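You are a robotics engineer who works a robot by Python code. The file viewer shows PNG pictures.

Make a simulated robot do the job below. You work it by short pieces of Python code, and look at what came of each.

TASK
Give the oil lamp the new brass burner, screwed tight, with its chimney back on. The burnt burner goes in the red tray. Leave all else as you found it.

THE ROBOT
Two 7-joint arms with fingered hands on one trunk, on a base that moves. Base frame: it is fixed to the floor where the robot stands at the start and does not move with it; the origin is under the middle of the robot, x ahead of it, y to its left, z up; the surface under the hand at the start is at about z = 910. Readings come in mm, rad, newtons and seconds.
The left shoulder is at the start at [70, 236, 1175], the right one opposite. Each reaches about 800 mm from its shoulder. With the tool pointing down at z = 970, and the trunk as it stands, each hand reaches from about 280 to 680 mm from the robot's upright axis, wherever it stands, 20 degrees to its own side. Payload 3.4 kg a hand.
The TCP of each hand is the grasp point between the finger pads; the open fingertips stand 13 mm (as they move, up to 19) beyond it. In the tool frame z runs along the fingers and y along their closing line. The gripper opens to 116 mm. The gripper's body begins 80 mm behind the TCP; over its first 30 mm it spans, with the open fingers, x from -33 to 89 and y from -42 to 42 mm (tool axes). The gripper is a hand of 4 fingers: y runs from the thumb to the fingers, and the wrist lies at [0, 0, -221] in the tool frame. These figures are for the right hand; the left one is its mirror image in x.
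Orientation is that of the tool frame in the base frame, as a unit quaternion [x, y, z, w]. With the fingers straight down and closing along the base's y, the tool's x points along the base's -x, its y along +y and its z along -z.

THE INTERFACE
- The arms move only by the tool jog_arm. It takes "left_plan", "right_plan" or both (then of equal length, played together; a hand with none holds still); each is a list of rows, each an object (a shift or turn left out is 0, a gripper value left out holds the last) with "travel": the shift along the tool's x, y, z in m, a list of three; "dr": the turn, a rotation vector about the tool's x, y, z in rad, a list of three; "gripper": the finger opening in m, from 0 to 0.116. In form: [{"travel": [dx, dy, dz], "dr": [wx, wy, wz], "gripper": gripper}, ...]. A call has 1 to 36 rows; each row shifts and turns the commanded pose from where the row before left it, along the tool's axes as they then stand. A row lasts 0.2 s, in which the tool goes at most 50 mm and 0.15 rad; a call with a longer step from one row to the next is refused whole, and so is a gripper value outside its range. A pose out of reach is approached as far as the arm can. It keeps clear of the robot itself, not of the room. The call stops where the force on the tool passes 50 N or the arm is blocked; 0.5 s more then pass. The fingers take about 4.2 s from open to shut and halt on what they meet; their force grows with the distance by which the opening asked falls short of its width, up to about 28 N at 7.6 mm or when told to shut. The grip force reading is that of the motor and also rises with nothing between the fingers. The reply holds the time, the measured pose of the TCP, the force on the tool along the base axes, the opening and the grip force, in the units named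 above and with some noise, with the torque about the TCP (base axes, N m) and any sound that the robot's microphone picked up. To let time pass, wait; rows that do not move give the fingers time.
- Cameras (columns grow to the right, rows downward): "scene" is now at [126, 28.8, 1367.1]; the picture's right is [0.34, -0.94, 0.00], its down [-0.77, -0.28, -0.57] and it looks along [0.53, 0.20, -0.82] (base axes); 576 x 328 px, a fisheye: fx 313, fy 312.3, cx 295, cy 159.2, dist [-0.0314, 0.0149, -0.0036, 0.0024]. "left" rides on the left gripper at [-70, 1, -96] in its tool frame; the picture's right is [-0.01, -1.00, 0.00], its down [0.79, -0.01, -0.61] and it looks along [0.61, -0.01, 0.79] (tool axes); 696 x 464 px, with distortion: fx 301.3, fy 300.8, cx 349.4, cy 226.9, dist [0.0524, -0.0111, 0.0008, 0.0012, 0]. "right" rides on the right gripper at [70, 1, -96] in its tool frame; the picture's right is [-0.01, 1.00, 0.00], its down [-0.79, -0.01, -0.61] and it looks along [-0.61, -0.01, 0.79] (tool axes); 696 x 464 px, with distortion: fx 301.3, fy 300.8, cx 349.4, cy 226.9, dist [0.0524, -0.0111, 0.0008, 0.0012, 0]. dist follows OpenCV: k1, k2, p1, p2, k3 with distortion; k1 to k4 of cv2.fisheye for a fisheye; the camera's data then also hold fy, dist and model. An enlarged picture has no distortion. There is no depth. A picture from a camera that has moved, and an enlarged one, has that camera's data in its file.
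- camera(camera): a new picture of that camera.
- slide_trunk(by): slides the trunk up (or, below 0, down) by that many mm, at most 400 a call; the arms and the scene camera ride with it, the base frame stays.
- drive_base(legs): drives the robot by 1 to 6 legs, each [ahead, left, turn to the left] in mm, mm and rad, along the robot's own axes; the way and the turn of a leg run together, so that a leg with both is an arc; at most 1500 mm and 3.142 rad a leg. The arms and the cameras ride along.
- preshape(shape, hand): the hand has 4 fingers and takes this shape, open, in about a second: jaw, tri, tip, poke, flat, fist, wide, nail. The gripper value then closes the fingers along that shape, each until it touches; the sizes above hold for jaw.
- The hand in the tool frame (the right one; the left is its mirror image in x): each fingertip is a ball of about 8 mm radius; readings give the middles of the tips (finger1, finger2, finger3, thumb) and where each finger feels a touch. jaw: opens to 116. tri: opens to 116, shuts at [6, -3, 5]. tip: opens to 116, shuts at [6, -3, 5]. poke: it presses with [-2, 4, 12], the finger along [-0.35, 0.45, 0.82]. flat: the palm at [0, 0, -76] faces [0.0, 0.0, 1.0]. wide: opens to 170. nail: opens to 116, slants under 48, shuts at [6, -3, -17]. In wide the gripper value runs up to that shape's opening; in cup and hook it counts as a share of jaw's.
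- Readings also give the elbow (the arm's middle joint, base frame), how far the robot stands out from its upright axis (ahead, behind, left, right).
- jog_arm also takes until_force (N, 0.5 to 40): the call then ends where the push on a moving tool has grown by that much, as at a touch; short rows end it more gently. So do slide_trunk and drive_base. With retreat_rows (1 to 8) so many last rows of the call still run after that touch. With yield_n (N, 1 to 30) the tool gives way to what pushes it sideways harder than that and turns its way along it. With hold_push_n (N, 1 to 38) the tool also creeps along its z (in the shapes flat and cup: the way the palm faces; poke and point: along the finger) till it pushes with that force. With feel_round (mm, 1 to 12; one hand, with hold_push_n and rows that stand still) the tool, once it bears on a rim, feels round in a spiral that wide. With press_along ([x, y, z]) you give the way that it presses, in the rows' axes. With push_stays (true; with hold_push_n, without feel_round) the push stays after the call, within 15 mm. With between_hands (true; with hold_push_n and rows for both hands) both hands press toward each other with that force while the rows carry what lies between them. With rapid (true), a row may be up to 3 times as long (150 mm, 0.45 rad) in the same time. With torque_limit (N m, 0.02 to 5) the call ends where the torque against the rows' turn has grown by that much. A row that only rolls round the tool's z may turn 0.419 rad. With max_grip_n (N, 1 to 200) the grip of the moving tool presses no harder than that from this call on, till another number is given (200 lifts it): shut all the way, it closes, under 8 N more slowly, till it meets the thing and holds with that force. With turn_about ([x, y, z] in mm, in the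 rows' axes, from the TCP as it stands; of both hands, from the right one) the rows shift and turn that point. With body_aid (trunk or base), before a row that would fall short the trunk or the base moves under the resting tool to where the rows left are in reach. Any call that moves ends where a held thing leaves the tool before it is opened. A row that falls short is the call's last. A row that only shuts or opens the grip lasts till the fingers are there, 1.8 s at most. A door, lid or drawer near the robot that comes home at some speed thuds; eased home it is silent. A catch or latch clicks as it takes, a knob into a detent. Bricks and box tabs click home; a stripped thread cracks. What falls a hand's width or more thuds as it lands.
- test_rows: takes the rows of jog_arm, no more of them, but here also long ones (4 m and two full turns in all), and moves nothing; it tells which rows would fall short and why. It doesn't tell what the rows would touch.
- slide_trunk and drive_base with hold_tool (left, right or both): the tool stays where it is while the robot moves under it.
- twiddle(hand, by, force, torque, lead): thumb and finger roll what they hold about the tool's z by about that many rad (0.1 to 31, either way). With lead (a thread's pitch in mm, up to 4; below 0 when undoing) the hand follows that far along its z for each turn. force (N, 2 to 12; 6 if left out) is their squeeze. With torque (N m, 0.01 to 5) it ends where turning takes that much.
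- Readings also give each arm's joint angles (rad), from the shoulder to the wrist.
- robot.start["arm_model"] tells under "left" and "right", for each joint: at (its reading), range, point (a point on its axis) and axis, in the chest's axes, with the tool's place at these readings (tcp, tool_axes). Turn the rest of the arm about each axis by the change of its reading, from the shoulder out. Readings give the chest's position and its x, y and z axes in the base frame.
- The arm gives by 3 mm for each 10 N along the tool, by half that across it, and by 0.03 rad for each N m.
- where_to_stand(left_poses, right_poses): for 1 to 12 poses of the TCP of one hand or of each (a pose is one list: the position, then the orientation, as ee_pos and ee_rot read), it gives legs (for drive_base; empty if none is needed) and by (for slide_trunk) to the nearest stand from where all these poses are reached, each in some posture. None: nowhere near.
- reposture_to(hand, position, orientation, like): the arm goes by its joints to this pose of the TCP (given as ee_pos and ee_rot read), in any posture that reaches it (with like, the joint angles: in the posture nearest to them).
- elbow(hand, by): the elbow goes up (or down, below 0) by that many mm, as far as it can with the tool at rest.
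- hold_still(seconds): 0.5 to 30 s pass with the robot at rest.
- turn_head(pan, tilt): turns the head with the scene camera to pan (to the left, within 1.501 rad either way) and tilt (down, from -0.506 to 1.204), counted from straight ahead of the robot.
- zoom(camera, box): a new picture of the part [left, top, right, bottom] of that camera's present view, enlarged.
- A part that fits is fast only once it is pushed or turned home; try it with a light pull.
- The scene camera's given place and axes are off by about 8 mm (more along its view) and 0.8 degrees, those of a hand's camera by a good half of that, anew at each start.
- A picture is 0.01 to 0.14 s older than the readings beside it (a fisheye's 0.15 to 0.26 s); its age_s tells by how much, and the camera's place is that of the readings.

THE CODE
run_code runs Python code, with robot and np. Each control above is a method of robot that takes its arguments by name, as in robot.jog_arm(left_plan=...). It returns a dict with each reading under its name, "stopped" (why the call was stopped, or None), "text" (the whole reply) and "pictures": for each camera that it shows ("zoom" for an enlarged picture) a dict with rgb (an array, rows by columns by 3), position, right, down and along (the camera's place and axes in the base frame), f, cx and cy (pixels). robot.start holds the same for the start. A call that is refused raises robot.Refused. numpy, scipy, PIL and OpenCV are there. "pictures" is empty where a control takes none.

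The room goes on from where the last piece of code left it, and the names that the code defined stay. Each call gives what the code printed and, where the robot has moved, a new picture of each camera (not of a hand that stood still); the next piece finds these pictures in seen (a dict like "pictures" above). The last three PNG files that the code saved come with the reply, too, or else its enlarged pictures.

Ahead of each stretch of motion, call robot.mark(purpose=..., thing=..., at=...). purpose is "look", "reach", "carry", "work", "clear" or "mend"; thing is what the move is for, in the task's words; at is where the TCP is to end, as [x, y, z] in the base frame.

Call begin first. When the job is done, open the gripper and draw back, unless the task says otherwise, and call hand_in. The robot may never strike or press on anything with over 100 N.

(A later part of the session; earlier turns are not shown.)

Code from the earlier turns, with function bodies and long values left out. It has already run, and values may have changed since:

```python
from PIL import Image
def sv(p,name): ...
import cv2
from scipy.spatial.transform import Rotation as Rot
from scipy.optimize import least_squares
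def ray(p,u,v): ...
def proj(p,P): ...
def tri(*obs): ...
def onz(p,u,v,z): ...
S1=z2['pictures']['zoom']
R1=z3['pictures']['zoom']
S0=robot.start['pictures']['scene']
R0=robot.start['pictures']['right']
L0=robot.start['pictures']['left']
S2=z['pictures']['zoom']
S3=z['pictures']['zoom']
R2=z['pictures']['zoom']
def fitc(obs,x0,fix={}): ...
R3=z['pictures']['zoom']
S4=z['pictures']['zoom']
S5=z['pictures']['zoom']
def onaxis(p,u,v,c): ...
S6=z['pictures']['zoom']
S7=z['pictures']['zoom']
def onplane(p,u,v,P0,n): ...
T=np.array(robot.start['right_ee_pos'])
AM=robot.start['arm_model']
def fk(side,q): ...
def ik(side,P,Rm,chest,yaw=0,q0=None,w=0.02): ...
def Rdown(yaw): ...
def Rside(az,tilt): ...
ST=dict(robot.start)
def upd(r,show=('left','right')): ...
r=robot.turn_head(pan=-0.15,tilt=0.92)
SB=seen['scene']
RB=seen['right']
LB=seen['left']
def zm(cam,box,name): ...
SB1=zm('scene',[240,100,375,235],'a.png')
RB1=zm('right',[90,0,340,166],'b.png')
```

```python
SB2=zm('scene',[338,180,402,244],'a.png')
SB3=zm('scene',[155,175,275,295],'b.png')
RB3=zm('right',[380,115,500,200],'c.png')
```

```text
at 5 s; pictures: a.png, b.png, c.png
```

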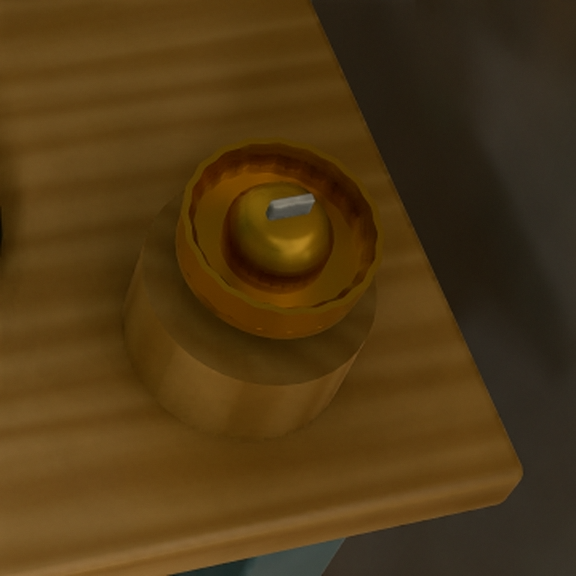

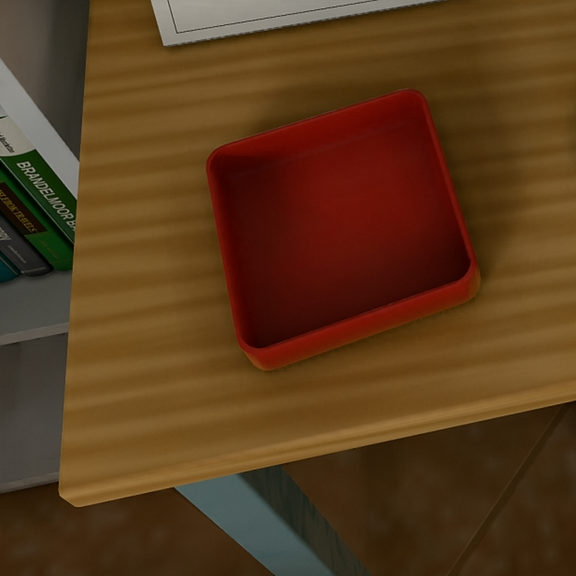

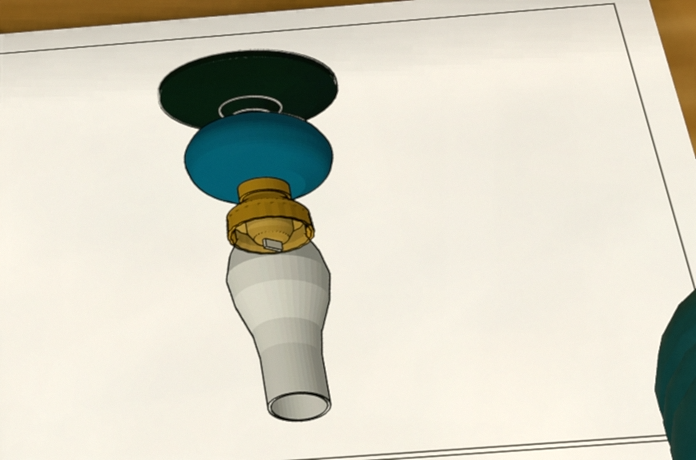

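```python
CAL={'s':np.zeros(6),'r':np.zeros(6),'l':np.zeros(6)}
def cor(p,k,cal=None):
    e=(CAL if cal is None else cal)[k]
    A=np.stack([p['right'],p['down'],p['along']],1);q=dict(p)
    B=A@Rot.from_rotvec(e[3:]).as_matrix()
    q['position']=p['position']+A@e[:3];q['right'],q['down'],q['along']=B.T
    return q
PTS={'cBR':[(S1,'s',461,343),(R1,'r',83,440),(SB1,'s',428,246),(RB1,'r',334,368)],
'iBR':[(S1,'s',448,331),(R1,'r',99,448),(SB1,'s',414,238),(RB1,'r',347,377)],
'cBL':[(S3,'s',327,81),(SB3,'s',163,45),(RB,'r',497,110)],
'iBL':[(S3,'s',337,75),(SB3,'s',177,32),(RB3,'r',614,4)],
'pw':[(S4,'s',490,369),(SB1,'s',248,177),(RB1,'r',526,451)],
'wick':[(S2,'s',277,203),(R2,'r',425,154),(SB2,'s',294,201)],
'tNL':[(S3,'s',73,324),(SB3,'s',59,492),(L0,'l',147,28),(LB,'l',510,77)],
'cTR':[(S5,'s',486,55),(SB,'s',336,39),(RB,'r',211,344)],
'iBM':[(R1,'r',477,421),(SB1,'s',92,291),(RB,'r',351,127)],
}
CIR={'chimtop':([531,329,1035,21],[(S4,'s',[(180,98),(240,56),(303,85),(240,128)]),(RB1,'r',[(30,240),(65,174),(215,416),(293,335),(100,367),(225,195)]),(SB1,'s',[(250,30),(360,30),(305,66)])]),
'foot':([531,331,716,66],[(S1,'s',[(192,420),(270,474),(350,410),(330,367),(220,461),(325,453)]),(R1,'r',[(252,250),(330,332),(470,36),(300,145),(535,80)]),(SB1,'s',[(158,445),(386,440),(272,545),(195,517),(350,518)]),(RB1,'r',[(654,100),(625,200),(575,243)])]),
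'newrim':([472,194,780,31],[(S2,'s',[(278,153),(183,235),(374,230),(283,312),(215,170),(345,172),(210,290),(352,283)]),(R2,'r',[(222,200),(350,333),(565,78),(500,250),(262,95),(250,290)]),(SB2,'s',[(181,215),(280,140),(383,240),(290,315),(208,277),(350,170),(355,297),(210,160)]),(RB1,'r',[(120,43),(170,18),(80,27)])]),
'oldrim':([530,328,870,31],[(S4,'s',[(247,440),(391,428),(322,486),(320,383),(275,475),(370,468)]),(R3,'r',[(472,300),(508,362),(518,203),(610,163)]),(SB1,'s',[(222,290),(348,290),(285,340),(245,328),(326,328)])])}
FIX=[]
def tipsW(st,side):
    return np.array(st[side+'_ee_pos'])+Rot.from_quat(st[side+'_ee_rot']).apply(np.array(st[side+'_fingertips']))
def camray(p,u,v):
    o,d=ray(p,u,v);A=np.stack([p['right'],p['down'],p['along']],1);return o,A,np.linalg.solve(A,d)
def bundle():
    pn=list(PTS);cn=list(CIR)
    x0=np.r_[np.zeros(18),np.concatenate([tri(*[(p,u,v) for p,k,u,v in PTS[n]])[0] for n in pn]),np.concatenate([CIR[n][0] for n in cn])]
    PO=[(i,k,camray(p,u,v),max(1.0/p['f'],0.0015)) for i,n in enumerate(pn) for p,k,u,v in PTS[n]]
    CO=[(i,k,camray(p,u,v),max(2.0/p['f'],0.0025)) for i,n in enumerate(cn) for p,k,l in CIR[n][1] for u,v in l]
    FO=[(np.array(P),k,camray(p,u,v),s) for P,p,k,u,v,s in FIX]
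    def res(x):
        cal={'s':x[:6],'r':x[6:12],'l':x[12:18]};RR={k:Rot.from_rotvec(e[3:]).as_matrix() for k,e in cal.items()}
        out=[x[:6]/[4,4,7,.009,.009,.009],x[6:12]/[2.5,2.5,4,.005,.005,.005],x[12:18]/[2.5,2.5,4,.005,.005,.005]]
        X=x[18:18+3*len(pn)].reshape(-1,3);C=x[18+3*len(pn):].reshape(-1,4)
        for i,k,(o,A,d),s in PO:
            o=o+A@cal[k][:3];d=A@RR[k]@d;w=X[i]-o;L=np.linalg.norm(w);out.append(np.cross(w,d)/np.hypot(L*s,0.7))
        for P,k,(o,A,d),s in FO:
            o=o+A@cal[k][:3];d=A@RR[k]@d;out.append(np.cross(P-o,d)/s)
        for i,k,(o,A,d),s in CO:
            o=o+A@cal[k][:3];d=A@RR[k]@d;t=(C[i,2]-o[2])/d[2];P=o+d*t;n=np.r_[P[:2]-C[i,:2],0];rr=np.linalg.norm(n);n/=rr
            tg=np.array([-n[1],n[0],0]);m=np.cross(tg,d);m/=np.linalg.norm(m)
            out.append([(rr-C[i,3])*abs(m@n)/np.hypot(t*s,0.7)])
        return np.concatenate(out)
    s=least_squares(res,x0,loss='soft_l1',x_scale='jac')
    x=s.x;sd=np.sqrt(np.diag(np.linalg.inv(s.jac.T@s.jac)))
    CAL.update({'s':x[:6],'r':x[6:12],'l':x[12:18]})
    print('rms',np.sqrt(np.mean(s.fun**2)),'max',abs(s.fun).max());print({k:v.round(4) for k,v in CAL.items()})
    for i,n in enumerate(pn):print(n,x[18+3*i:21+3*i].round(1),sd[18+3*i:21+3*i].round(1))
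    b=18+3*len(pn)
    for i,n in enumerate(cn):print(n,x[b+4*i:b+4*i+4].round(1),sd[b+4*i:b+4*i+4].round(1))
np.set_printoptions(suppress=True,linewidth=160)
bundle()
print(proj(cor(RB,'r'),tipsW(ST,'right')).round(), proj(cor(LB,'l'),tipsW(ST,'left')).round(), proj(cor(S6,'s'),tipsW(robot.start,'right')).round())
def overlay(p,k,P,name,col=(255,0,0)):
    im=np.ascontiguousarray(p['rgb']).astype(np.uint8).copy()
    for u,v in proj(cor(p,k),P):
        if abs(u)<3000 and abs(v)<3000: cv2.circle(im,(int(round(u)),int(round(v))),1,col,-1)
    Image.fromarray(im).save(name)
def balls(p,C,r=8):
    a=np.linspace(0,2*np.pi,16,endpoint=False);out=[]
    for c in C:
        d=c-p['position'];d/=np.linalg.norm(d);e=np.cross(d,p['down']);e/=np.linalg.norm(e);f=np.cross(d,e)
        out+=list(c+r*(np.outer(np.cos(a),e)+np.outer(np.sin(a),f)))
    return np.array(out)
SB4=robot.zoom(camera='scene',box=[190,0,310,110])['pictures']['zoom']
overlay(SB4,'s',balls(SB4,tipsW(ST,'right')),'a.png');overlay(RB,'r',balls(RB,tipsW(ST,'right')),'b.png');overlay(LB,'l',balls(LB,tipsW(ST,'left')),'c.png')
```

```text
rms 1.039665817480317 max 9.666035065209707
{'s': array([ 1.7158, -0.3243, -1.852 ,  0.0004,  0.0081, -0.0093]), 'r': array([ 0.7931, -7.8286, -4.5658,  0.0046,  0.001 ,  0.003 ]), 'l': array([ 3.0479,  0.606 , -0.0856, -0.0009,  0.003 ,  0.0043])}
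cBR [636.5 191.5 743.8] [1.8 2.  4.7]
iBR [639.1 200.3 750. ] [1.9 2.  4.8]
cBL [605.8 609.4 746.8] [2.9 2.9 6.6]
iBL [609.4 599.9 753.1] [2.2 2.4 6.2]
pw [659.7 302.5 799.9] [2.2 1.8 5.1]
wick [457.5 179.9 825.4] [1.8 2.  4.6]
tNL [367.  645.  729.6] [2.6 3.9 3.9]
cTR [836.2 214.8 972.5] [4.5 2.  5.7]
iBM [624.  401.1 752.2] [2.  2.1 4.9]
chimtop [ 513.2  309.7 1052.6   20.2] [2.  1.7 4.3 0.4]
foot [513.7 309.7 747.6  62.7] [1.8 2.  4.7 0.5]
newrim [457.9 180.3 811.1  29.7] [1.7 1.9 4.4 0.4]
oldrim [514.2 309.7 890.6  29.3] [1.8 1.9 4.5 0.6]
[[519. 194.]
 [489. 266.]
 [200. 268.]
 [169. 196.]] [[155. 163.]
 [189. 242.]
 [488. 243.]
 [519. 165.]] [[ 67. 379.]
 [ 88. 327.]
 [401. 400.]
 [395. 459.]]
at 5 s; pictures: a.png, b.png, c.png
```

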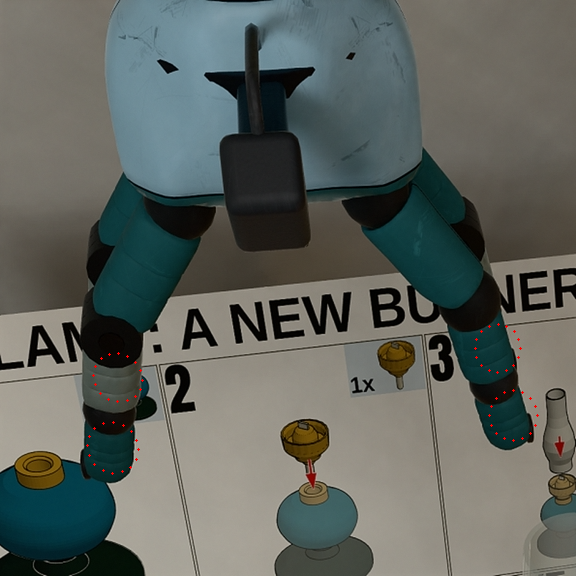

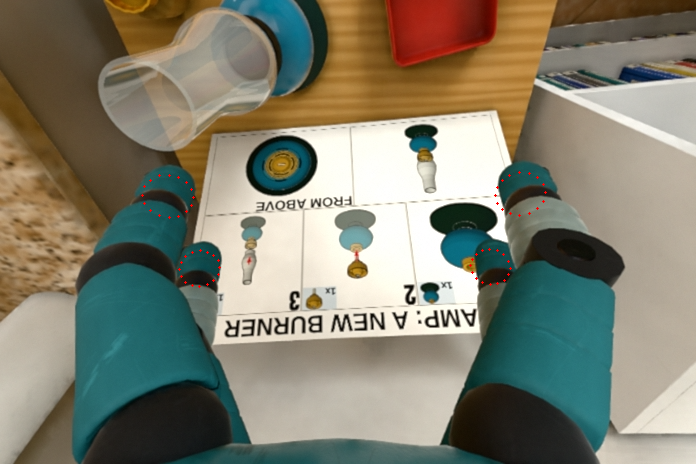

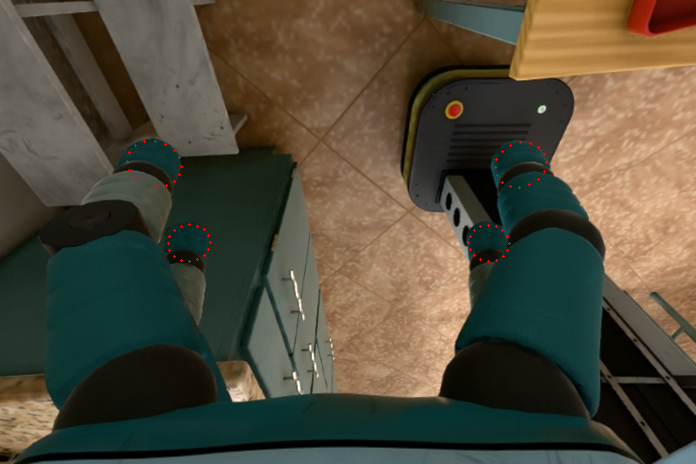

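```python
def toolcam(p,side):
    q=dict(p);s=1 if side=='right' else -1
    q['position']=np.array([70.*s,1,-96]);q['right']=np.array([-0.0092,1.*s,0]);q['down']=np.array([-0.795*s,-0.0073,-0.6065]);q['along']=np.array([-0.6065*s,-0.0056,0.795]);return q
TR=toolcam(RB,'right');TL=toolcam(LB,'left')
FIX=[]
for P,uv in zip([[19,66,5],[-19,66,5],[-19,-66,5],[19,-66,5]],[(526,185),(494,259),(200,261),(166,189)]): FIX.append((P,TR,'r',*uv,0.8))
for P,uv in zip([[-19,66,5],[19,66,5],[19,-66,5],[-19,-66,5]],[(149,163),(186,242),(487,242),(521,165)]): FIX.append((P,TL,'l',*uv,0.8))
tw=tipsW(ST,'right');FIX+=[(tw[0],SB4,'s',109,458,1.5),(tw[3],SB4,'s',507,425,1.5)]
tw=tipsW(robot.start,'right');FIX+=[(tw[0],S6,'s',62,383,1.5),(tw[3],S6,'s',388,463,1.5)]
tw=tipsW(robot.start,'left');print(proj(S3,tw));FIX+=[(tw[2],S3,'s',164,217,1.5),(tw[3],S3,'s',224,150,1.5)]
bundle()
for n in PTS: print(n,tri(*[(cor(p,k),u,v) for p,k,u,v in PTS[n]]))
for p in (S0,S1,S2,S3,S4,S5,R0,R1,R2,R3,SB,SB1,SB2,SB3,RB,RB1,RB3): print(p['position'],p['along'],p['f'],p['cx'],p['cy'])
```

```text
[[-16.81050817  72.665453  ]
 [-84.2992988  134.7309059 ]
 [182.31245999 219.21380086]
 [242.81367183 151.69844461]]
rms 0.9988739185913608 max 9.982869042142786
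{'s': array([ 4.1695, -4.2465, -1.5859, -0.0044,  0.0064, -0.0096]), 'r': array([ 1.0297, -4.0807, -2.7812,  0.0127, -0.0011,  0.0019]), 'l': array([5.0265, 2.3666, 0.9101, 0.0001, 0.0031, 0.0043])}
cBR [636.8 190.3 743.4] [1.5 1.2 1.9]
iBR [639.5 199.1 749.5] [1.6 1.4 2.2]
cBL [606.2 608.7 746.1] [2.7 2.5 4.8]
iBL [609.9 599.1 752.3] [2.  2.  4.3]
pw [660.5 301.6 799.3] [1.9 1.2 2.7]
wick [458.3 178.7 826.3] [1.2 1.1 1.9]
tNL [366.1 643.  731.1] [1.5 2.1 2.6]
cTR [838.2 214.4 970.9] [4.1 1.7 3.5]
iBM [624.7 400.  751. ] [1.7 1.4 2.6]
chimtop [ 516.2  308.6 1052.1   20.4] [0.9 0.8 1.3 0.4]
foot [514.1 308.6 747.7  62.7] [1.3 1.1 2.2 0.5]
newrim [458.6 179.2 811.9  29.7] [1.1 1.  1.4 0.4]
oldrim [515.2 308.2 891.2  29.3] [1.3 1.1 2.  0.6]
cBR (array([636.7, 190.3, 743.4]), [0.2, 0.1, 0.5, 0.4])
iBR (array([638.7, 200. , 750.8]), [3.3, 2.5, 0.7, 0.9])
cBL (array([606.1, 608.7, 746.1]), [1.0, 1.1, 1.1])
iBL (array([610.1, 599.3, 751.9]), [0.9, 1.1, 0.3])
pw (array([660.3, 301.5, 799.5]), [0.4, 0.5, 0.5])
wick (array([458.3, 178.7, 826.5]), [0.5, 0.3, 0.4])
tNL (array([366. , 643.1, 731. ]), [1.7, 2.3, 0.9, 1.1])
cTR (array([824.5, 206.5, 979.2]), [5.3, 19.0, 15.4])
iBM (array([624.7, 400.2, 750.9]), [0.1, 0.7, 0.8])
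[ 126.    28.8 1367.1] [ 0.5326  0.195  -0.8236] 313.0 295.0 159.2
[ 126.    28.8 1367.1] [ 0.5326  0.195  -0.8236] 960.7 443.2 444.0
[ 126.    28.8 1367.1] [ 0.5326  0.195  -0.8236] 2148.7 392.9 177.4
[ 126.    28.8 1367.1] [ 0.5326  0.195  -0.8236] 1173.1 843.1 329.7
[ 126.    28.8 1367.1] [ 0.5326  0.195  -0.8236] 1572.2 646.7 698.0
[ 126.    28.8 1367.1] [ 0.5326  0.195  -0.8236] 519.8 439.7 321.8
[ 437.5   -3.2 1198.2] [ 0.6053 -0.0057 -0.796 ] 301.3 349.4 226.9
[ 437.5   -3.2 1198.2] [ 0.6053 -0.0057 -0.796 ] 861.9 -262.9 632.1
[ 437.5   -3.2 1198.2] [ 0.6053 -0.0057 -0.796 ] 1765.4 -595.9 1294.4
[ 437.5   -3.2 1198.2] [ 0.6053 -0.0057 -0.796 ] 1028.1 -505.1 678.3
[ 177.8  392.2 1370.8] [ 0.598  -0.0914 -0.7962] 313.0 295.0 159.2
[ 177.8  392.2 1370.8] [ 0.598  -0.0914 -0.7962] 1276.5 233.1 251.3
[ 177.8  392.2 1370.8] [ 0.598  -0.0914 -0.7962] 2148.7 -256.0 -98.1
[ 177.8  392.2 1370.8] [ 0.598  -0.0914 -0.7962] 1254.1 655.9 -63.0
[ 481.9  399.8 1198.8] [ 0.6052 -0.0059 -0.796 ] 301.3 349.4 226.9
[ 481.9  399.8 1198.8] [ 0.6052 -0.0059 -0.796 ] 851.2 717.1 627.3
[ 481.9  399.8 1198.8] [ 0.6052 -0.0059 -0.796 ] 1635.8 -137.5 604.3
at 5 s; pictures: none, as the robot has not moved
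```

```python
PTS['cTR']=PTS['cTR'][:2];PTS['iBR']=PTS['iBR'][1:]
CIR['standtop']=([458,179,785,37],[(S2,'s',[(170,310),(280,383),(392,300),(210,363),(355,360)]),(R2,'r',[(129,200),(150,80),(197,3),(170,305)]),(SB2,'s',[(265,385),(200,367),(160,330),(330,367),(376,300),(140,265)])])
CIR['standbot']=([458,179,740,37],[(S2,'s',[(181,385),(280,443),(387,380),(220,426),(345,424)]),(R2,'r',[(71,170),(90,70),(130,3),(110,277)]),(SB2,'s',[(250,437),(180,415),(140,375),(310,420)])])
CIR['newlow']=([458,179,795,30],[(S2,'s',[(280,337),(230,323),(335,320)]),(R2,'r',[(195,190),(212,115),(260,35),(215,262)]),(SB2,'s',[(285,339),(225,320),(190,285),(330,328)])])
bundle()
c=np.array([515,308.7])
for n,uv in dict(topL=(180,98),topR=(303,85),neckL=(214,230),neckR=(331,220),bulgeL=(209,335),bulgeR=(389,350)).items(): print(n,onaxis(cor(S4,'s'),*uv,c))
# font: ellipsoid from outlines
FO=[(S1,'s',[(189,360),(329,357),(258,418),(208,398),(310,398),(305,313),(203,322)]),(R1,'r',[(349,268),(450,359),(659,165),(560,85),(420,145),(385,340),(625,107)]),(SB1,'s',[(177,378),(378,378),(278,470),(205,441),(349,443),(200,318),(357,318)]),(RB1,'r',[(618,130),(585,25),(585,225),(520,263)])]
FR=[ray(cor(p,k),u,v) for p,k,l in FO for u,v in l]
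def rs(x):
    D=np.array([1,1,x[3]/x[4]]);out=[]
    for o,d in FR:
        dd=d*D;dd/=np.linalg.norm(dd);out.append(np.linalg.norm(np.cross((x[:3]-o)*D,dd))-x[3])
    return out
s=least_squares(rs,[515,309,815,50,38]);print('font',s.x.round(1),np.std(s.fun))
for n,a,b in (('nl',(213,286),(243,353)),('nr',(392,310),(479,273)),('fr',(447,166),(424,86)),('fl',(285,151),(204,152))): print('tray',n,tri((cor(S3,'s'),*a),(cor(SB3,'s'),*b)))
print('table nr',tri((cor(S5,'s'),452,417),(cor(SB2,'s'),522,470)),'fr',onz(cor(S5,'s'),526,169,740))
print('counter',tri((cor(S5,'s'),470,440),(cor(SB,'s'),458,241)))
print('shelf top corner',tri((cor(S7,'s'),433,220),(cor(SB,'s'),98,108)))
chest=np.array(ST['chest position'])
for az in (-0.35,-0.5,-0.65):
    Rm=Rside(az,0.05)
    for back in (100,5):
        P=np.array([515,309,815])-back*Rm[:,2]
        for q0 in ([0.17,0.3,-1,1.41,-1.93,-0.39,-2.41],[0.2,0.9,-1,1.8,-1.5,-0.6,-1.8],[0.2,0.6,-1,1.8,1.2,0.6,0.7]):
            q,e,pts=ik('left',P,Rm,chest,0,q0);print(az,back,q,e,pts[3],pts[5])
```

```text
rms 0.5119772654119182 max 2.5435061818538247
{'s': array([ 4.1158, -3.324 , -1.9355, -0.0027,  0.0066, -0.0097]), 'r': array([ 1.0332, -4.0502, -2.5884,  0.0127, -0.0012,  0.002 ]), 'l': array([5.0244, 2.3902, 0.8837, 0.0003, 0.0031, 0.0043])}
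cBR [636.9 190.3 743.6] [1.4 1.2 1.8]
iBR [640.1 198.4 748.4] [1.5 1.3 1.9]
cBL [606.  608.3 747.2] [2.6 2.4 4.7]
iBL [609.7 598.7 753.4] [1.9 2.  4.1]
pw [660.4 301.6 800. ] [1.8 1.1 2.7]
wick [458.5 178.6 826.5] [1.2 1.1 1.9]
tNL [366.2 642.9 731.3] [1.4 2.2 2.7]
cTR [ 783.1  199.7 1006.1] [5.3 1.6 3.6]
iBM [624.9 399.9 751. ] [1.6 1.4 2.5]
chimtop [ 516.3  308.7 1052.2   20.4] [0.9 0.8 1.3 0.4]
foot [514.3 308.5 747.9  62.7] [1.3 1.1 2.1 0.5]
newrim [458.8 179.1 812.   29.7] [1.1 1.  1.4 0.4]
oldrim [515.3 308.2 891.4  29.4] [1.3 1.1 1.9 0.6]
standtop [459.1 179.3 777.8  36.3] [1.3 1.1 3.  0.9]
standbot [458.  178.9 743.2  37. ] [1.6 1.3 5.6 1.7]
newlow [458.8 179.  795.8  28.8] [1.6 1.3 7.2 2.8]
topL (array([ 502.6,  324.2, 1054.1]), 19.9)
topR (array([ 526.3,  291.8, 1051.9]), 20.3)
neckL (array([ 502.4,  324.5, 1000.7]), 20.2)
neckR (array([526.7, 291.1, 996.5]), 21.1)
bulgeL (array([494.4, 333.2, 955.1]), 32.0)
bulgeR (array([533.1, 279.9, 931.6]), 34.1)
font [515.2 308.7 813.5  51.4  34.7] 0.8378864153976489
tray nl (array([407.9, 547.6, 768.5]), [0.8, 0.8])
tray nr (array([432.8, 432.8, 767.2]), [0.8, 0.8])
tray fr (array([539.5, 454.8, 780. ]), [0.8, 0.8])
tray fl (array([519.9, 573. , 770. ]), [0.2, 0.2])
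table nr (array([401.8, 102. , 737. ]), [0.1, 0.1]) fr [913.3 139.6 740. ]
counter (array([317.1,  59.5, 889. ]), [2.6, 2.6])
shelf top corner (array([ 574.1,  673.7, 1057.3]), [1.0, 1.0])
-0.35 100 [-0.31  0.18 -0.94  1.72 -1.86 -0.62 -2.92] 0.0 [ 50. 664. 910.] [213. 419. 831.]
-0.35 100 [-0.04  0.31 -1.23  1.72 -1.57 -0.88 -2.98] 0.1 [114. 697. 907.] [213. 419. 831.]
-0.35 100 [-0.19  0.25 -1.07  1.72  1.43  0.74  0.18] 0.0 [ 78. 681. 907.] [213. 419. 831.]
-0.35 5 [-0.07 -0.01 -0.87  1.46 -1.8  -0.53 -2.92] 0.0 [114. 614. 902.] [302. 387. 826.]
-0.35 5 [ 0.19  0.15 -1.2   1.46 -1.44 -0.8  -2.94] 0.1 [176. 652. 908.] [302. 387. 826.]
-0.35 5 [ 0.02  0.06 -0.99  1.46  1.5   0.64  0.19] 0.0 [138. 632. 902.] [302. 387. 826.]
-0.5 100 [-0.26  0.32 -0.92  1.8  -1.83 -0.47 -2.84] 0.0 [ 65. 703. 913.] [233. 463. 831.]
-0.5 100 [ 0.02  0.46 -1.24  1.8  -1.54 -0.74 -2.9 ] 0.1 [131. 736. 919.] [233. 463. 831.]
-0.5 100 [-0.13  0.4  -1.07  1.8   1.47  0.6   0.25] 0.0 [ 97. 722. 915.] [233. 463. 831.]
-0.5 5 [-0.04  0.09 -0.86  1.51 -1.8  -0.37 -2.85] 0.1 [123. 641. 901.] [316. 417. 826.]
-0.5 5 [ 0.24  0.25 -1.23  1.51 -1.43 -0.67 -2.87] 0.1 [190. 681. 915.] [316. 417. 826.]
-0.5 5 [ 0.07  0.17 -1.02  1.51  1.53  0.5   0.25] 0.1 [151. 662. 904.] [316. 417. 826.]
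-0.65 100 [-0.16  0.47 -0.93  1.83 -1.86 -0.36 -2.66] 0.0 [ 93. 742. 922.] [259. 503. 831.]
-0.65 100 [ 0.09  0.59 -1.22  1.83 -1.6  -0.58 -2.74] 0.1 [147. 767. 935.] [259. 503. 831.]
-0.65 100 [-0.04  0.53 -1.07  1.83  1.43  0.46  0.42] 0.0 [119. 756. 927.] [259. 503. 831.]
-0.65 5 [ 0.04  0.2  -0.9   1.54 -1.87 -0.26 -2.66] 0.0 [144. 670. 904.] [335. 446. 826.]
-0.65 5 [ 0.29  0.33 -1.24  1.54 -1.5  -0.51 -2.74] 0.1 [202. 703. 923.] [335. 446. 826.]
-0.65 5 [ 0.13  0.26 -1.03  1.54  1.46  0.36  0.41] 0.1 [166. 686. 910.] [335. 446. 826.]
at 5 s; pictures: none, as the robot has not moved
```

```python
from scipy.spatial.transform import Slerp
from scipy.interpolate import PchipInterpolator
def pose(side): return np.array(ST[side+'_ee_pos'],float),Rot.from_quat(ST[side+'_ee_rot']).as_matrix()
def rows_from(P0,R0_,poses,grips=None):
    rows=[];P,R=P0,R0_
    for i,(Pn,Rn) in enumerate(poses):
        row={'travel':[float(v) for v in R.T@(Pn-P)/1000],'dr':[float(v) for v in Rot.from_matrix(R.T@Rn).as_rotvec()]}
        if grips is not None and grips[i] is not None: row['gripper']=float(grips[i])/1000
        rows.append(row);P,R=Pn,Rn
    return rows
def path(start,wps,n=None,v=28,w=0.11,ease=True):
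    Ps=np.array([start[0]]+[np.array(p,float) for p,_ in wps]);Rs=Rot.from_matrix([start[1]]+[r for _,r in wps])
    seg=[max(np.linalg.norm(Ps[i+1]-Ps[i])/v,(Rs[i].inv()*Rs[i+1]).magnitude()/w,1e-3) for i in range(len(wps))]
    t=np.r_[0,np.cumsum(seg)]
    if n is None: n=int(np.ceil(t[-1]*(1.15 if ease else 1)))+(1 if ease else 0)
    u=np.arange(1,n+1)/n
    if ease: u=0.5*u+0.5*(3*u**2-2*u**3)
    tt=np.minimum(u*t[-1],t[-1]);f=PchipInterpolator(t,Ps);sl=Slerp(t,Rs)
    return [(f(x),sl(x).as_matrix()) for x in tt]
LC=np.array([515.2,308.6,813.5]);RL=Rside(-0.5,0.05)
Lpre=LC-95*RL[:,2]
qs=np.array(ST['left_joint angles'])
for q0 in ([0,0.45,-1.2,1.8,-1.55,-0.7,-2.85],[0,0.45,-1.2,1.8,1.5,0.7,0.3]):
    q,e,_=ik('left',Lpre,RL,chest,0,q0);print(q,e)
    for u in np.linspace(0,1,9):
        p,R,pts=fk('left',qs+(q-qs)*u);print('  ',(p+chest).round(),R[:,2].round(2),(pts[3]+chest).round(),(pts[5]+chest).round())
pl=path(pose('left'),[([390,560,900],Rside(-0.35,0.6)),(Lpre,RL)])
rowsL=rows_from(*pose('left'),pl);print(len(rowsL))
print(robot.test_rows(left_plan=rowsL)['text'])
q=qs
for P,R in pl:
    q,e,pts=ik('left',P,R,chest,0,q);print(P.round(),q,e,pts[3],pts[5])
```

```text
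[ 0.01  0.44 -1.2   1.78 -1.56 -0.71 -2.89] 0.0
   [ 376.  836. 1024.] [ 0. -0. -1.] [  84.  862. 1332.] [ 375.  837. 1246.]
   [422. 804. 958.] [ 0.15 -0.2  -0.97] [ 106.  892. 1280.] [ 388.  848. 1172.]
   [457. 757. 898.] [ 0.29 -0.37 -0.88] [ 126.  909. 1221.] [ 394.  840. 1093.]
   [480. 700. 846.] [ 0.41 -0.51 -0.76] [ 141.  911. 1159.] [ 390.  812. 1014.]
   [490. 634. 806.] [ 0.52 -0.6  -0.61] [ 149.  899. 1097.] [376. 766. 942.]
   [489. 562. 782.] [ 0.62 -0.64 -0.46] [ 152.  873. 1038.] [352. 703. 883.]
   [478. 488. 775.] [ 0.71 -0.63 -0.31] [149. 835. 987.] [320. 628. 843.]
   [458. 418. 787.] [ 0.8  -0.58 -0.17] [141. 787. 946.] [281. 545. 824.]
   [434. 355. 819.] [ 0.88 -0.48 -0.05] [129. 731. 917.] [240. 461. 829.]
[-0.01  0.43 -1.18  1.78  1.56  0.69  0.25] 0.0
   [ 376.  836. 1024.] [ 0. -0. -1.] [  84.  862. 1332.] [ 375.  837. 1246.]
   [376. 736. 981.] [-0.05 -0.5  -0.86] [ 107.  892. 1280.] [ 388.  847. 1172.]
   [385. 650. 978.] [-0.04 -0.86 -0.52] [ 126.  909. 1221.] [ 394.  839. 1093.]
   [407. 592. 991.] [ 0.08 -0.99 -0.1 ] [ 141.  911. 1158.] [ 390.  811. 1014.]
   [438. 559. 994.] [ 0.28 -0.93  0.24] [ 149.  899. 1095.] [376. 765. 942.]
   [467. 535. 971.] [ 0.52 -0.75  0.4 ] [ 151.  872. 1036.] [351. 702. 883.]
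   [482. 501. 923.] [ 0.74 -0.57  0.36] [146. 834. 985.] [319. 627. 842.]
   [472. 441. 864.] [ 0.87 -0.46  0.18] [137. 785. 944.] [280. 544. 824.]
   [433. 353. 820.] [ 0.88 -0.48 -0.05] [124. 728. 916.] [239. 459. 830.]
23
left hand would fall short: row 6, 7, 8, 9, 10, 11, 12, 13, 14, 15, 16, 17, 18, 19, 20, 21, 22, 23 (row 6: joint 4 at its end (1 is at the shoulder); short by 17.0 mm and 0.052 rad; another posture of the arm reaches the last pose; with body_aid the robot looks for a place from which the rows are in reach)
left fingertips at the last pose, as now bent (base frame): [[467.0, 408.0, 839.0], [466.0, 408.0, 801.0], [402.0, 293.0, 801.0], [404.0, 292.0, 839.0]]
[ 377.  827. 1015.] [ 0.38  2.23 -0.52  2.16 -1.07  1.17 -1.38] 0.0 [  80.  862. 1331.] [ 368.  828. 1237.]
[ 377.  812. 1009.] [ 0.41  2.24 -0.55  2.23 -1.09  1.1  -1.35] 0.0 [  73.  861. 1331.] [ 357.  816. 1229.]
[ 377.  796. 1001.] [ 0.45  2.26 -0.59  2.31 -1.13  1.01 -1.32] 0.0 [  67.  860. 1331.] [ 345.  802. 1220.]
[378. 777. 993.] [ 0.47  2.27 -0.62  2.4  -1.18  0.91 -1.27] 0.0 [  62.  858. 1332.] [ 332.  787. 1209.]
[378. 756. 984.] [ 0.48  2.28 -0.65  2.48 -1.27  0.79 -1.2 ] 0.0 [  59.  856. 1333.] [ 317.  770. 1196.]
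[379. 734. 974.] [ 0.42  2.28 -0.63  2.51 -1.31  0.68 -1.17] 10.1 [  69.  857. 1336.] [ 315.  761. 1183.]
[380. 711. 964.] [ 0.28  2.29 -0.57  2.51 -1.32  0.53 -1.17] 25.2 [  91.  853. 1345.] [ 319.  754. 1168.]
[381. 686. 953.] [ 0.09  2.36 -0.49  2.51 -1.33  0.32 -1.15] 39.5 [ 124.  840. 1362.] [ 321.  747. 1150.]
[383. 661. 943.] [-0.02  2.28 -0.46  2.51 -1.7   0.23 -0.86] 52.0 [ 143.  853. 1345.] [ 321.  738. 1126.]
[384. 635. 932.] [-0.02  2.05 -0.51  2.51 -2.23  0.3  -0.55] 61.7 [ 143.  887. 1289.] [ 315.  729. 1093.]
[386. 609. 920.] [ 0.13  1.78 -0.8   2.51 -2.86  0.36 -0.27] 65.8 [ 130.  910. 1215.] [ 293.  716. 1045.]
[388. 583. 909.] [ 1.84  1.74 -2.57  2.51 -2.86  0.4  -0.58] 63.9 [  92.  910. 1145.] [ 279.  704. 1021.]
[390. 557. 899.] [ 1.84  1.69 -2.57  2.51 -2.86  0.36 -0.58] 69.6 [ 107.  912. 1149.] [ 283.  697. 1022.]
[393. 531. 888.] [ 1.87  1.58 -2.57  2.51 -2.86  0.38 -0.5 ] 80.7 [ 136.  912. 1157.] [ 292.  684. 1028.]
[397. 506. 878.] [-0.93 -0.02 -0.25  2.51 -2.86  0.54 -2.11] 3.7 [-88. 625. 990.] [213. 581. 970.]
[401. 481. 868.] [-0.91 -0.02 -0.3   2.43 -2.86  0.43 -2.14] 0.0 [-83. 624. 986.] [213. 563. 952.]
[406. 458. 859.] [-0.86 -0.   -0.36  2.33 -2.85  0.31 -2.16] 0.0 [-75. 627. 977.] [215. 545. 930.]
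[411. 436. 850.] [-0.8   0.01 -0.4   2.23 -2.83  0.2  -2.17] 0.0 [-63. 631. 966.] [218. 527. 909.]
[416. 415. 842.] [-0.74  0.03 -0.45  2.13 -2.82  0.1  -2.17] 0.0 [-50. 633. 955.] [222. 511. 889.]
[421. 397. 835.] [-0.67  0.04 -0.5   2.03 -2.81  0.01 -2.17] 0.0 [-35. 635. 945.] [226. 496. 871.]
[425. 380. 828.] [-0.61  0.04 -0.54  1.94 -2.81 -0.07 -2.16] 0.0 [-21. 635. 936.] [230. 482. 855.]
[429. 366. 823.] [-0.55  0.04 -0.57  1.85 -2.81 -0.15 -2.15] 0.0 [ -7. 634. 929.] [234. 470. 841.]
[432. 354. 818.] [-0.5   0.04 -0.6   1.78 -2.81 -0.21 -2.14] 0.0 [  5. 633. 924.] [238. 460. 829.]
at 5 s; pictures: scene
```

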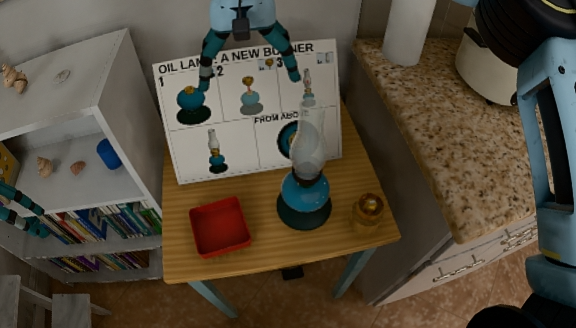

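```python
Lpre=LC-120*RL[:,2]+[0,0,15]
q,e,pts=ik('left',Lpre,RL,chest,0,[0.05,0.5,-1.28,1.85,1.6,0.78,0.25]);print(q,e,pts[3])
for u in np.linspace(0.5,1,6):
    p,R,pts=fk('left',qs+(q-qs)*u);tp=p+chest+np.array(ST['left_fingertips'])@R.T
    print((p+chest).round(),np.hypot(*(tp[:,:2]-LC[:2]).T).min().round(),tp[:,2].min().round())
robot.mark(purpose='reach',thing='oil lamp font',at=[float(v) for v in LC])
r=upd(robot.reposture_to(hand='left',position=[float(v) for v in Lpre],orientation=[float(v) for v in Rot.from_matrix(RL).as_quat()],like=[float(v) for v in q]))
```

```text
[ 0.02  0.53 -1.28  1.9   1.64  0.79  0.2 ] 0.0 [129. 753. 926.]
[ 414.  554. 1008.] 248.0 973.0
[439. 537. 996.] 219.0 941.0
[457. 517. 965.] 181.0 906.0
[461. 485. 920.] 139.0 858.0
[446. 434. 872.] 112.0 824.0
[410. 366. 834.] 132.0 814.0
t 8.8 stopped: None
  left [411.5, 366.1, 834.2] [0.179, 0.703, -0.169, 0.667] F [-0.2, 0.8, -0.6] T [0.03, -0.02, 0.02] open 116.2 grip 0.0 q [-0.01, 0.52, -1.246, 1.904, 1.623, 0.768, 0.183] elb [122.8, 749.3, 923.5]
  right [549.7, 396.8, 1102.8] [-0.001, 1.0, -0.001, 0.0] F [-0.5, 0.4, 0.1] T [-0.03, 0.0, 0.02] open 115.8 grip 0.1 q [2.138, 0.108, -1.937, 1.169, -0.941, 1.552, 2.52] elb [353.9, 166.2, 1315.9]
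at 9 s; pictures: scene, left
```

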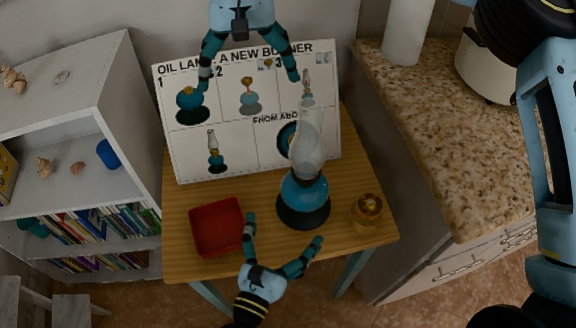

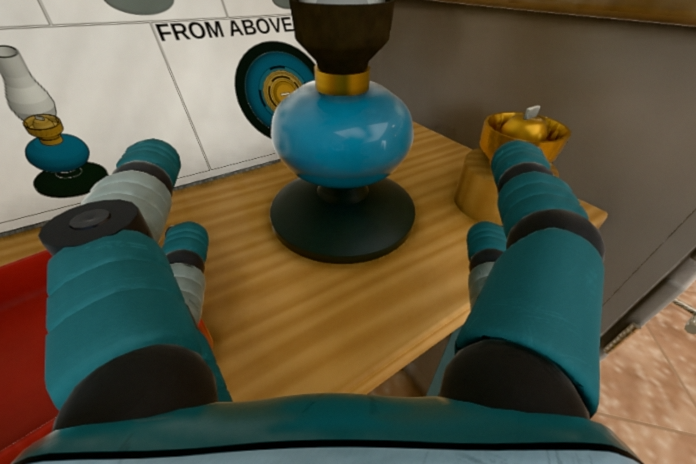

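```python
LCp=seen['left'];SC=seen['scene']
LC1=zm('left',[250,0,430,120],'a.png')
LC2=zm('left',[190,70,490,270],'b.png')
LC3=zm('left',[440,95,620,230],'c.png')
```

```text
at 9 s; pictures: a.png, b.png, c.png
```

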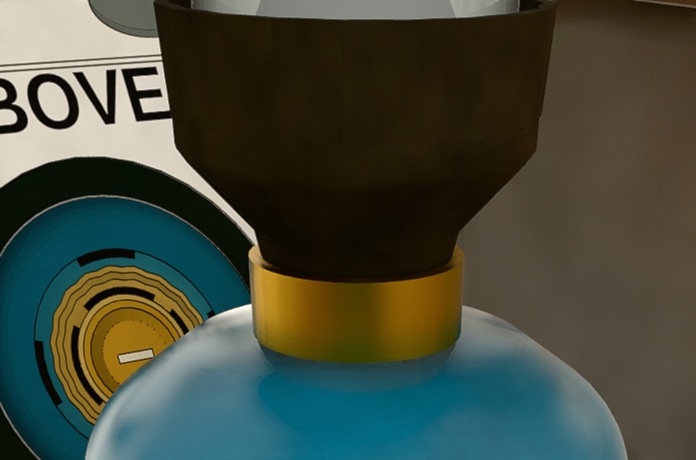

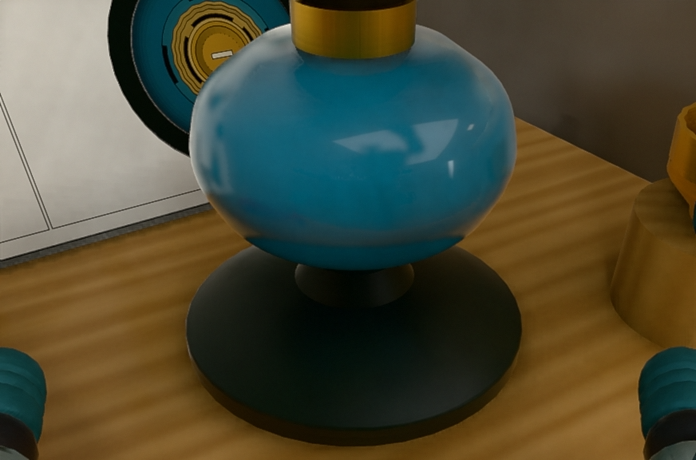

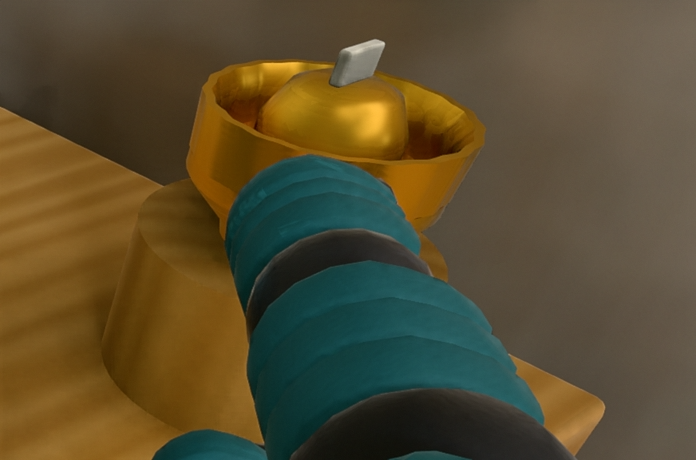

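```python
PTS['pw'].append((LC1,'l',135,357));PTS['wick'].append((LC3,'l',363,45));PTS['iBM'].append((LC2,'l',50,229))
PTS['tNR']=[(S5,'s',452,417),(SB2,'s',522,470),(LC3,'l',604,402)]
CIR['foot'][1].append((LC2,'l',[(187,328),(522,328),(355,430),(240,402),(470,402),(230,257),(480,257)]))
CIR['newrim'][1].append((LC3,'l',[(201,92),(485,135),(250,61),(420,166),(260,140),(440,90)]))
CIR['oldrim'][1].append((LC1,'l',[(355,19),(200,12),(520,12)]))
bundle()
FO.append((LC2,'l',[(189,140),(516,140),(355,270),(230,222),(478,222),(230,55),(475,55)]))
FR=[ray(cor(p,k),u,v) for p,k,l in FO for u,v in l]
s=least_squares(rs,[515,309,815,50,38]);print('font',s.x.round(1),np.std(s.fun))
c=s.x[:2]
for n,uv in dict(rimL=(154,0),rimR=(557,3),wallL=(175,147),wallR=(537,148),coneL=(254,229),coneR=(459,231),colL=(249,257),colR=(464,257),colbL=(254,333),colbR=(461,333)).items(): print(n,onaxis(cor(LC1,'l'),*uv,c))
print('foot bottom',fitc([(cor(LC2,'l'),[(355,445),(240,418),(470,416)])],[514.5,308.5,740,62.7],{0:514.5,1:308.5,3:62.7}))
```

```text
rms 0.5513951961850299 max 2.5112837795741934
{'s': array([ 3.8361, -2.6076, -1.4828, -0.0004,  0.0081, -0.012 ]), 'r': array([ 1.1578, -4.1804, -3.165 ,  0.0104, -0.0028,  0.0015]), 'l': array([ 4.7491,  2.3007,  0.0162, -0.0038,  0.0048,  0.0096])}
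cBR [637.4 189.5 744.8] [1.3 1.1 1.8]
iBR [640.7 197.6 749.3] [1.3 1.1 1.9]
cBL [606.3 607.1 747.6] [2.5 2.3 4.3]
iBL [610.3 597.8 753.6] [1.9 1.9 3.8]
pw [660.4 300.7 801.5] [1.4 1.  1.6]
wick [459.1 177.9 827.7] [0.9 1.  1.1]
tNL [365.7 640.6 732.9] [1.4 2.2 2.9]
cTR [ 783.   199.8 1007.4] [5.3 1.6 3.5]
iBM [625.1 398.2 752.8] [1.5 1.1 1.5]
tNR [403.3 101.2 738.5] [1.2 1.5 1.7]
chimtop [ 516.1  308.4 1052.6   20.4] [0.9 0.8 1.2 0.4]
foot [514.7 307.4 749.6  62.9] [1.  0.8 1.2 0.4]
newrim [459.3 178.3 813.7  29.6] [0.8 0.8 0.9 0.3]
oldrim [516.9 308.  889.1  28.8] [1.  1.1 1.  0.6]
standtop [459.6 178.5 778.9  36.3] [1.2 1.  2.9 0.9]
standbot [458.7 178.  744.5  37. ] [1.5 1.1 5.6 1.7]
newlow [459.3 178.1 796.9  28.8] [1.5 1.2 7.1 2.8]
font [515.3 307.5 815.3  51.3  35.1] 0.9305998816429178
rimL (array([525.1, 334. , 892.2]), 28.2)
rimR (array([497.5, 282.8, 892.1]), 30.4)
wallL (array([524.8, 333. , 873.9]), 27.3)
wallR (array([498.4, 283.8, 874. ]), 29.2)
coneL (array([521.6, 322. , 862.1]), 15.8)
coneR (array([505.9, 292.6, 861.9]), 17.6)
colL (array([522. , 323.1, 858. ]), 16.9)
colR (array([505.3, 291.8, 858. ]), 18.6)
colbL (array([522. , 323. , 846.2]), 16.9)
colbR (array([505.2, 291.8, 846.2]), 18.7)
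foot bottom (array([514.5, 308.5, 742.5,  62.7]), np.float64(0.5))
at 9 s; pictures: none, as the robot has not moved
```

```python
LC=np.array([515.0,306.8,815.0]);Lg=LC-4*RL[:,2]
CMD={'left':(Lpre.copy(),RL),'right':(np.array([550.4,397.5,1102.9]),Rdown(0.002))}
def jog(L=None,R=None,gl=None,gr=None,show=None,**kw):
    a={}
    for s,pl,g in(('left',L,gl),('right',R,gr)):
        if pl is None: continue
        if g is not None and np.isscalar(g): g=[g]*len(pl)
        a[s+'_plan']=rows_from(*CMD[s],pl,g)
    r=robot.jog_arm(**a,**kw)
    upd(r,show if show is not None else [s[:-5] for s in a])
    for s,pl in(('left',L),('right',R)):
        if pl is not None: CMD[s]=pl[-1] if r['stopped'] is None else pose(s)
    return r
n=12
pl=path(CMD['left'],[(Lg-60*RL[:,2]+[0,0,2],RL),(Lg,RL)],n=n)
pr=path(CMD['right'],[([516,308.3,1082],Rdown(0))],n=n)
robot.mark(purpose='reach',thing='oil lamp font and chimney',at=[float(v) for v in Lg])
r=jog(L=pl,R=pr,gr=58)
print(r['pictures'].keys())
```

```text
t 12.3 stopped: None
  left [511.2, 308.2, 813.5] [0.178, 0.703, -0.169, 0.668] F [-0.2, -0.2, 1.2] T [0.01, 0.04, 0.0] open 116.2 grip 0.1 q [0.213, 0.23, -1.192, 1.506, 1.686, 0.641, 0.251] elb [184.6, 675.6, 912.7]
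  right [515.4, 309.4, 1083.3] [-0.001, 1.0, -0.001, 0.0] F [0.5, -0.2, 0.3] T [-0.01, 0.02, -0.01] open 58.0 grip 0.0 q [2.218, 0.464, -1.99, 1.614, -1.004, 1.471, 2.566] elb [327.3, 65.9, 1321.5]
  * left joints allow a turn about the tool's z of [3.316, -2.618]
  * right joints allow a turn about the tool's z of [0.698, -5.585]
dict_keys([])
at 12 s; pictures: scene, right, left
```

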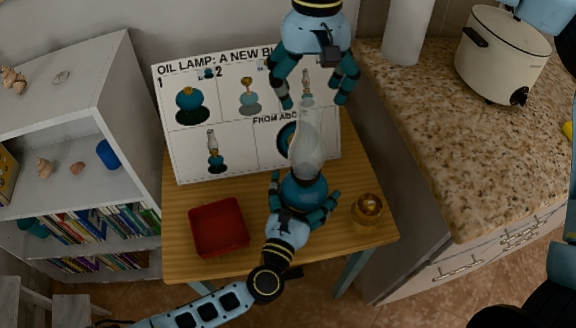

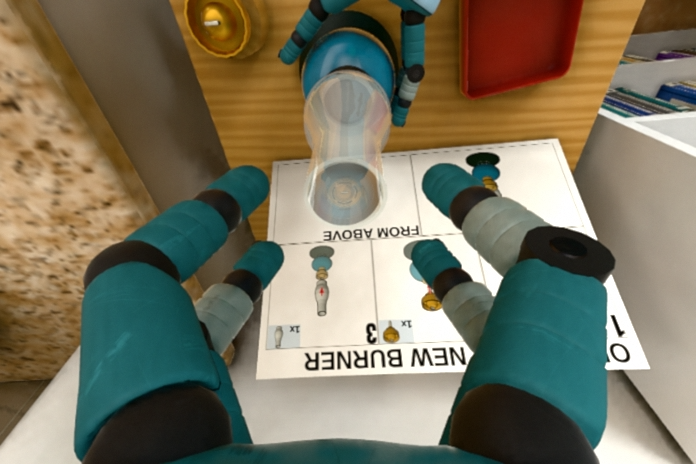

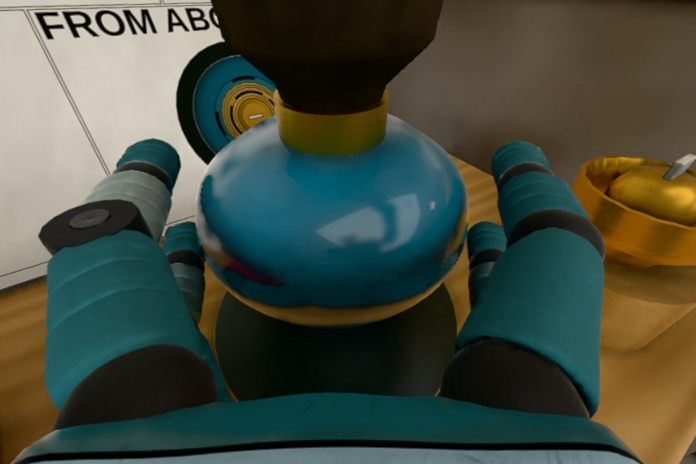

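```python
LD=seen['left'];RD=seen['right'];SD=seen['scene']
RD1=zm('right',[270,140,420,240],'a.png')
SD1=zm('scene',[245,150,365,270],'b.png')
RD2=zm('right',[170,0,440,180],'c.png')
print(ST['right_fingertips'],ST['chest position'])
print(fitc([(cor(LD,'l'),[(274,97),(389,97),(332,115),(298,111),(366,111)])],[515,307,858,17.7],{3:17.7}))
print(fitc([(cor(LD,'l'),[(274,97),(389,97),(332,115),(298,111),(366,111)])],[515,307,858,17.7],{2:858}))
```

```text
[[18.5, 37.7, 5.2], [-18.9, 36.8, 5.5], [-19.3, -37.0, 4.3], [19.5, -36.2, 5.1]] [48.3, 401.5, 1175.4]
(array([517.2, 305.5, 857.9,  17.7]), np.float64(0.16))
(array([516.8, 305.7, 858. ,  17.6]), np.float64(0.16))
at 12 s; pictures: a.png, b.png, c.png
```

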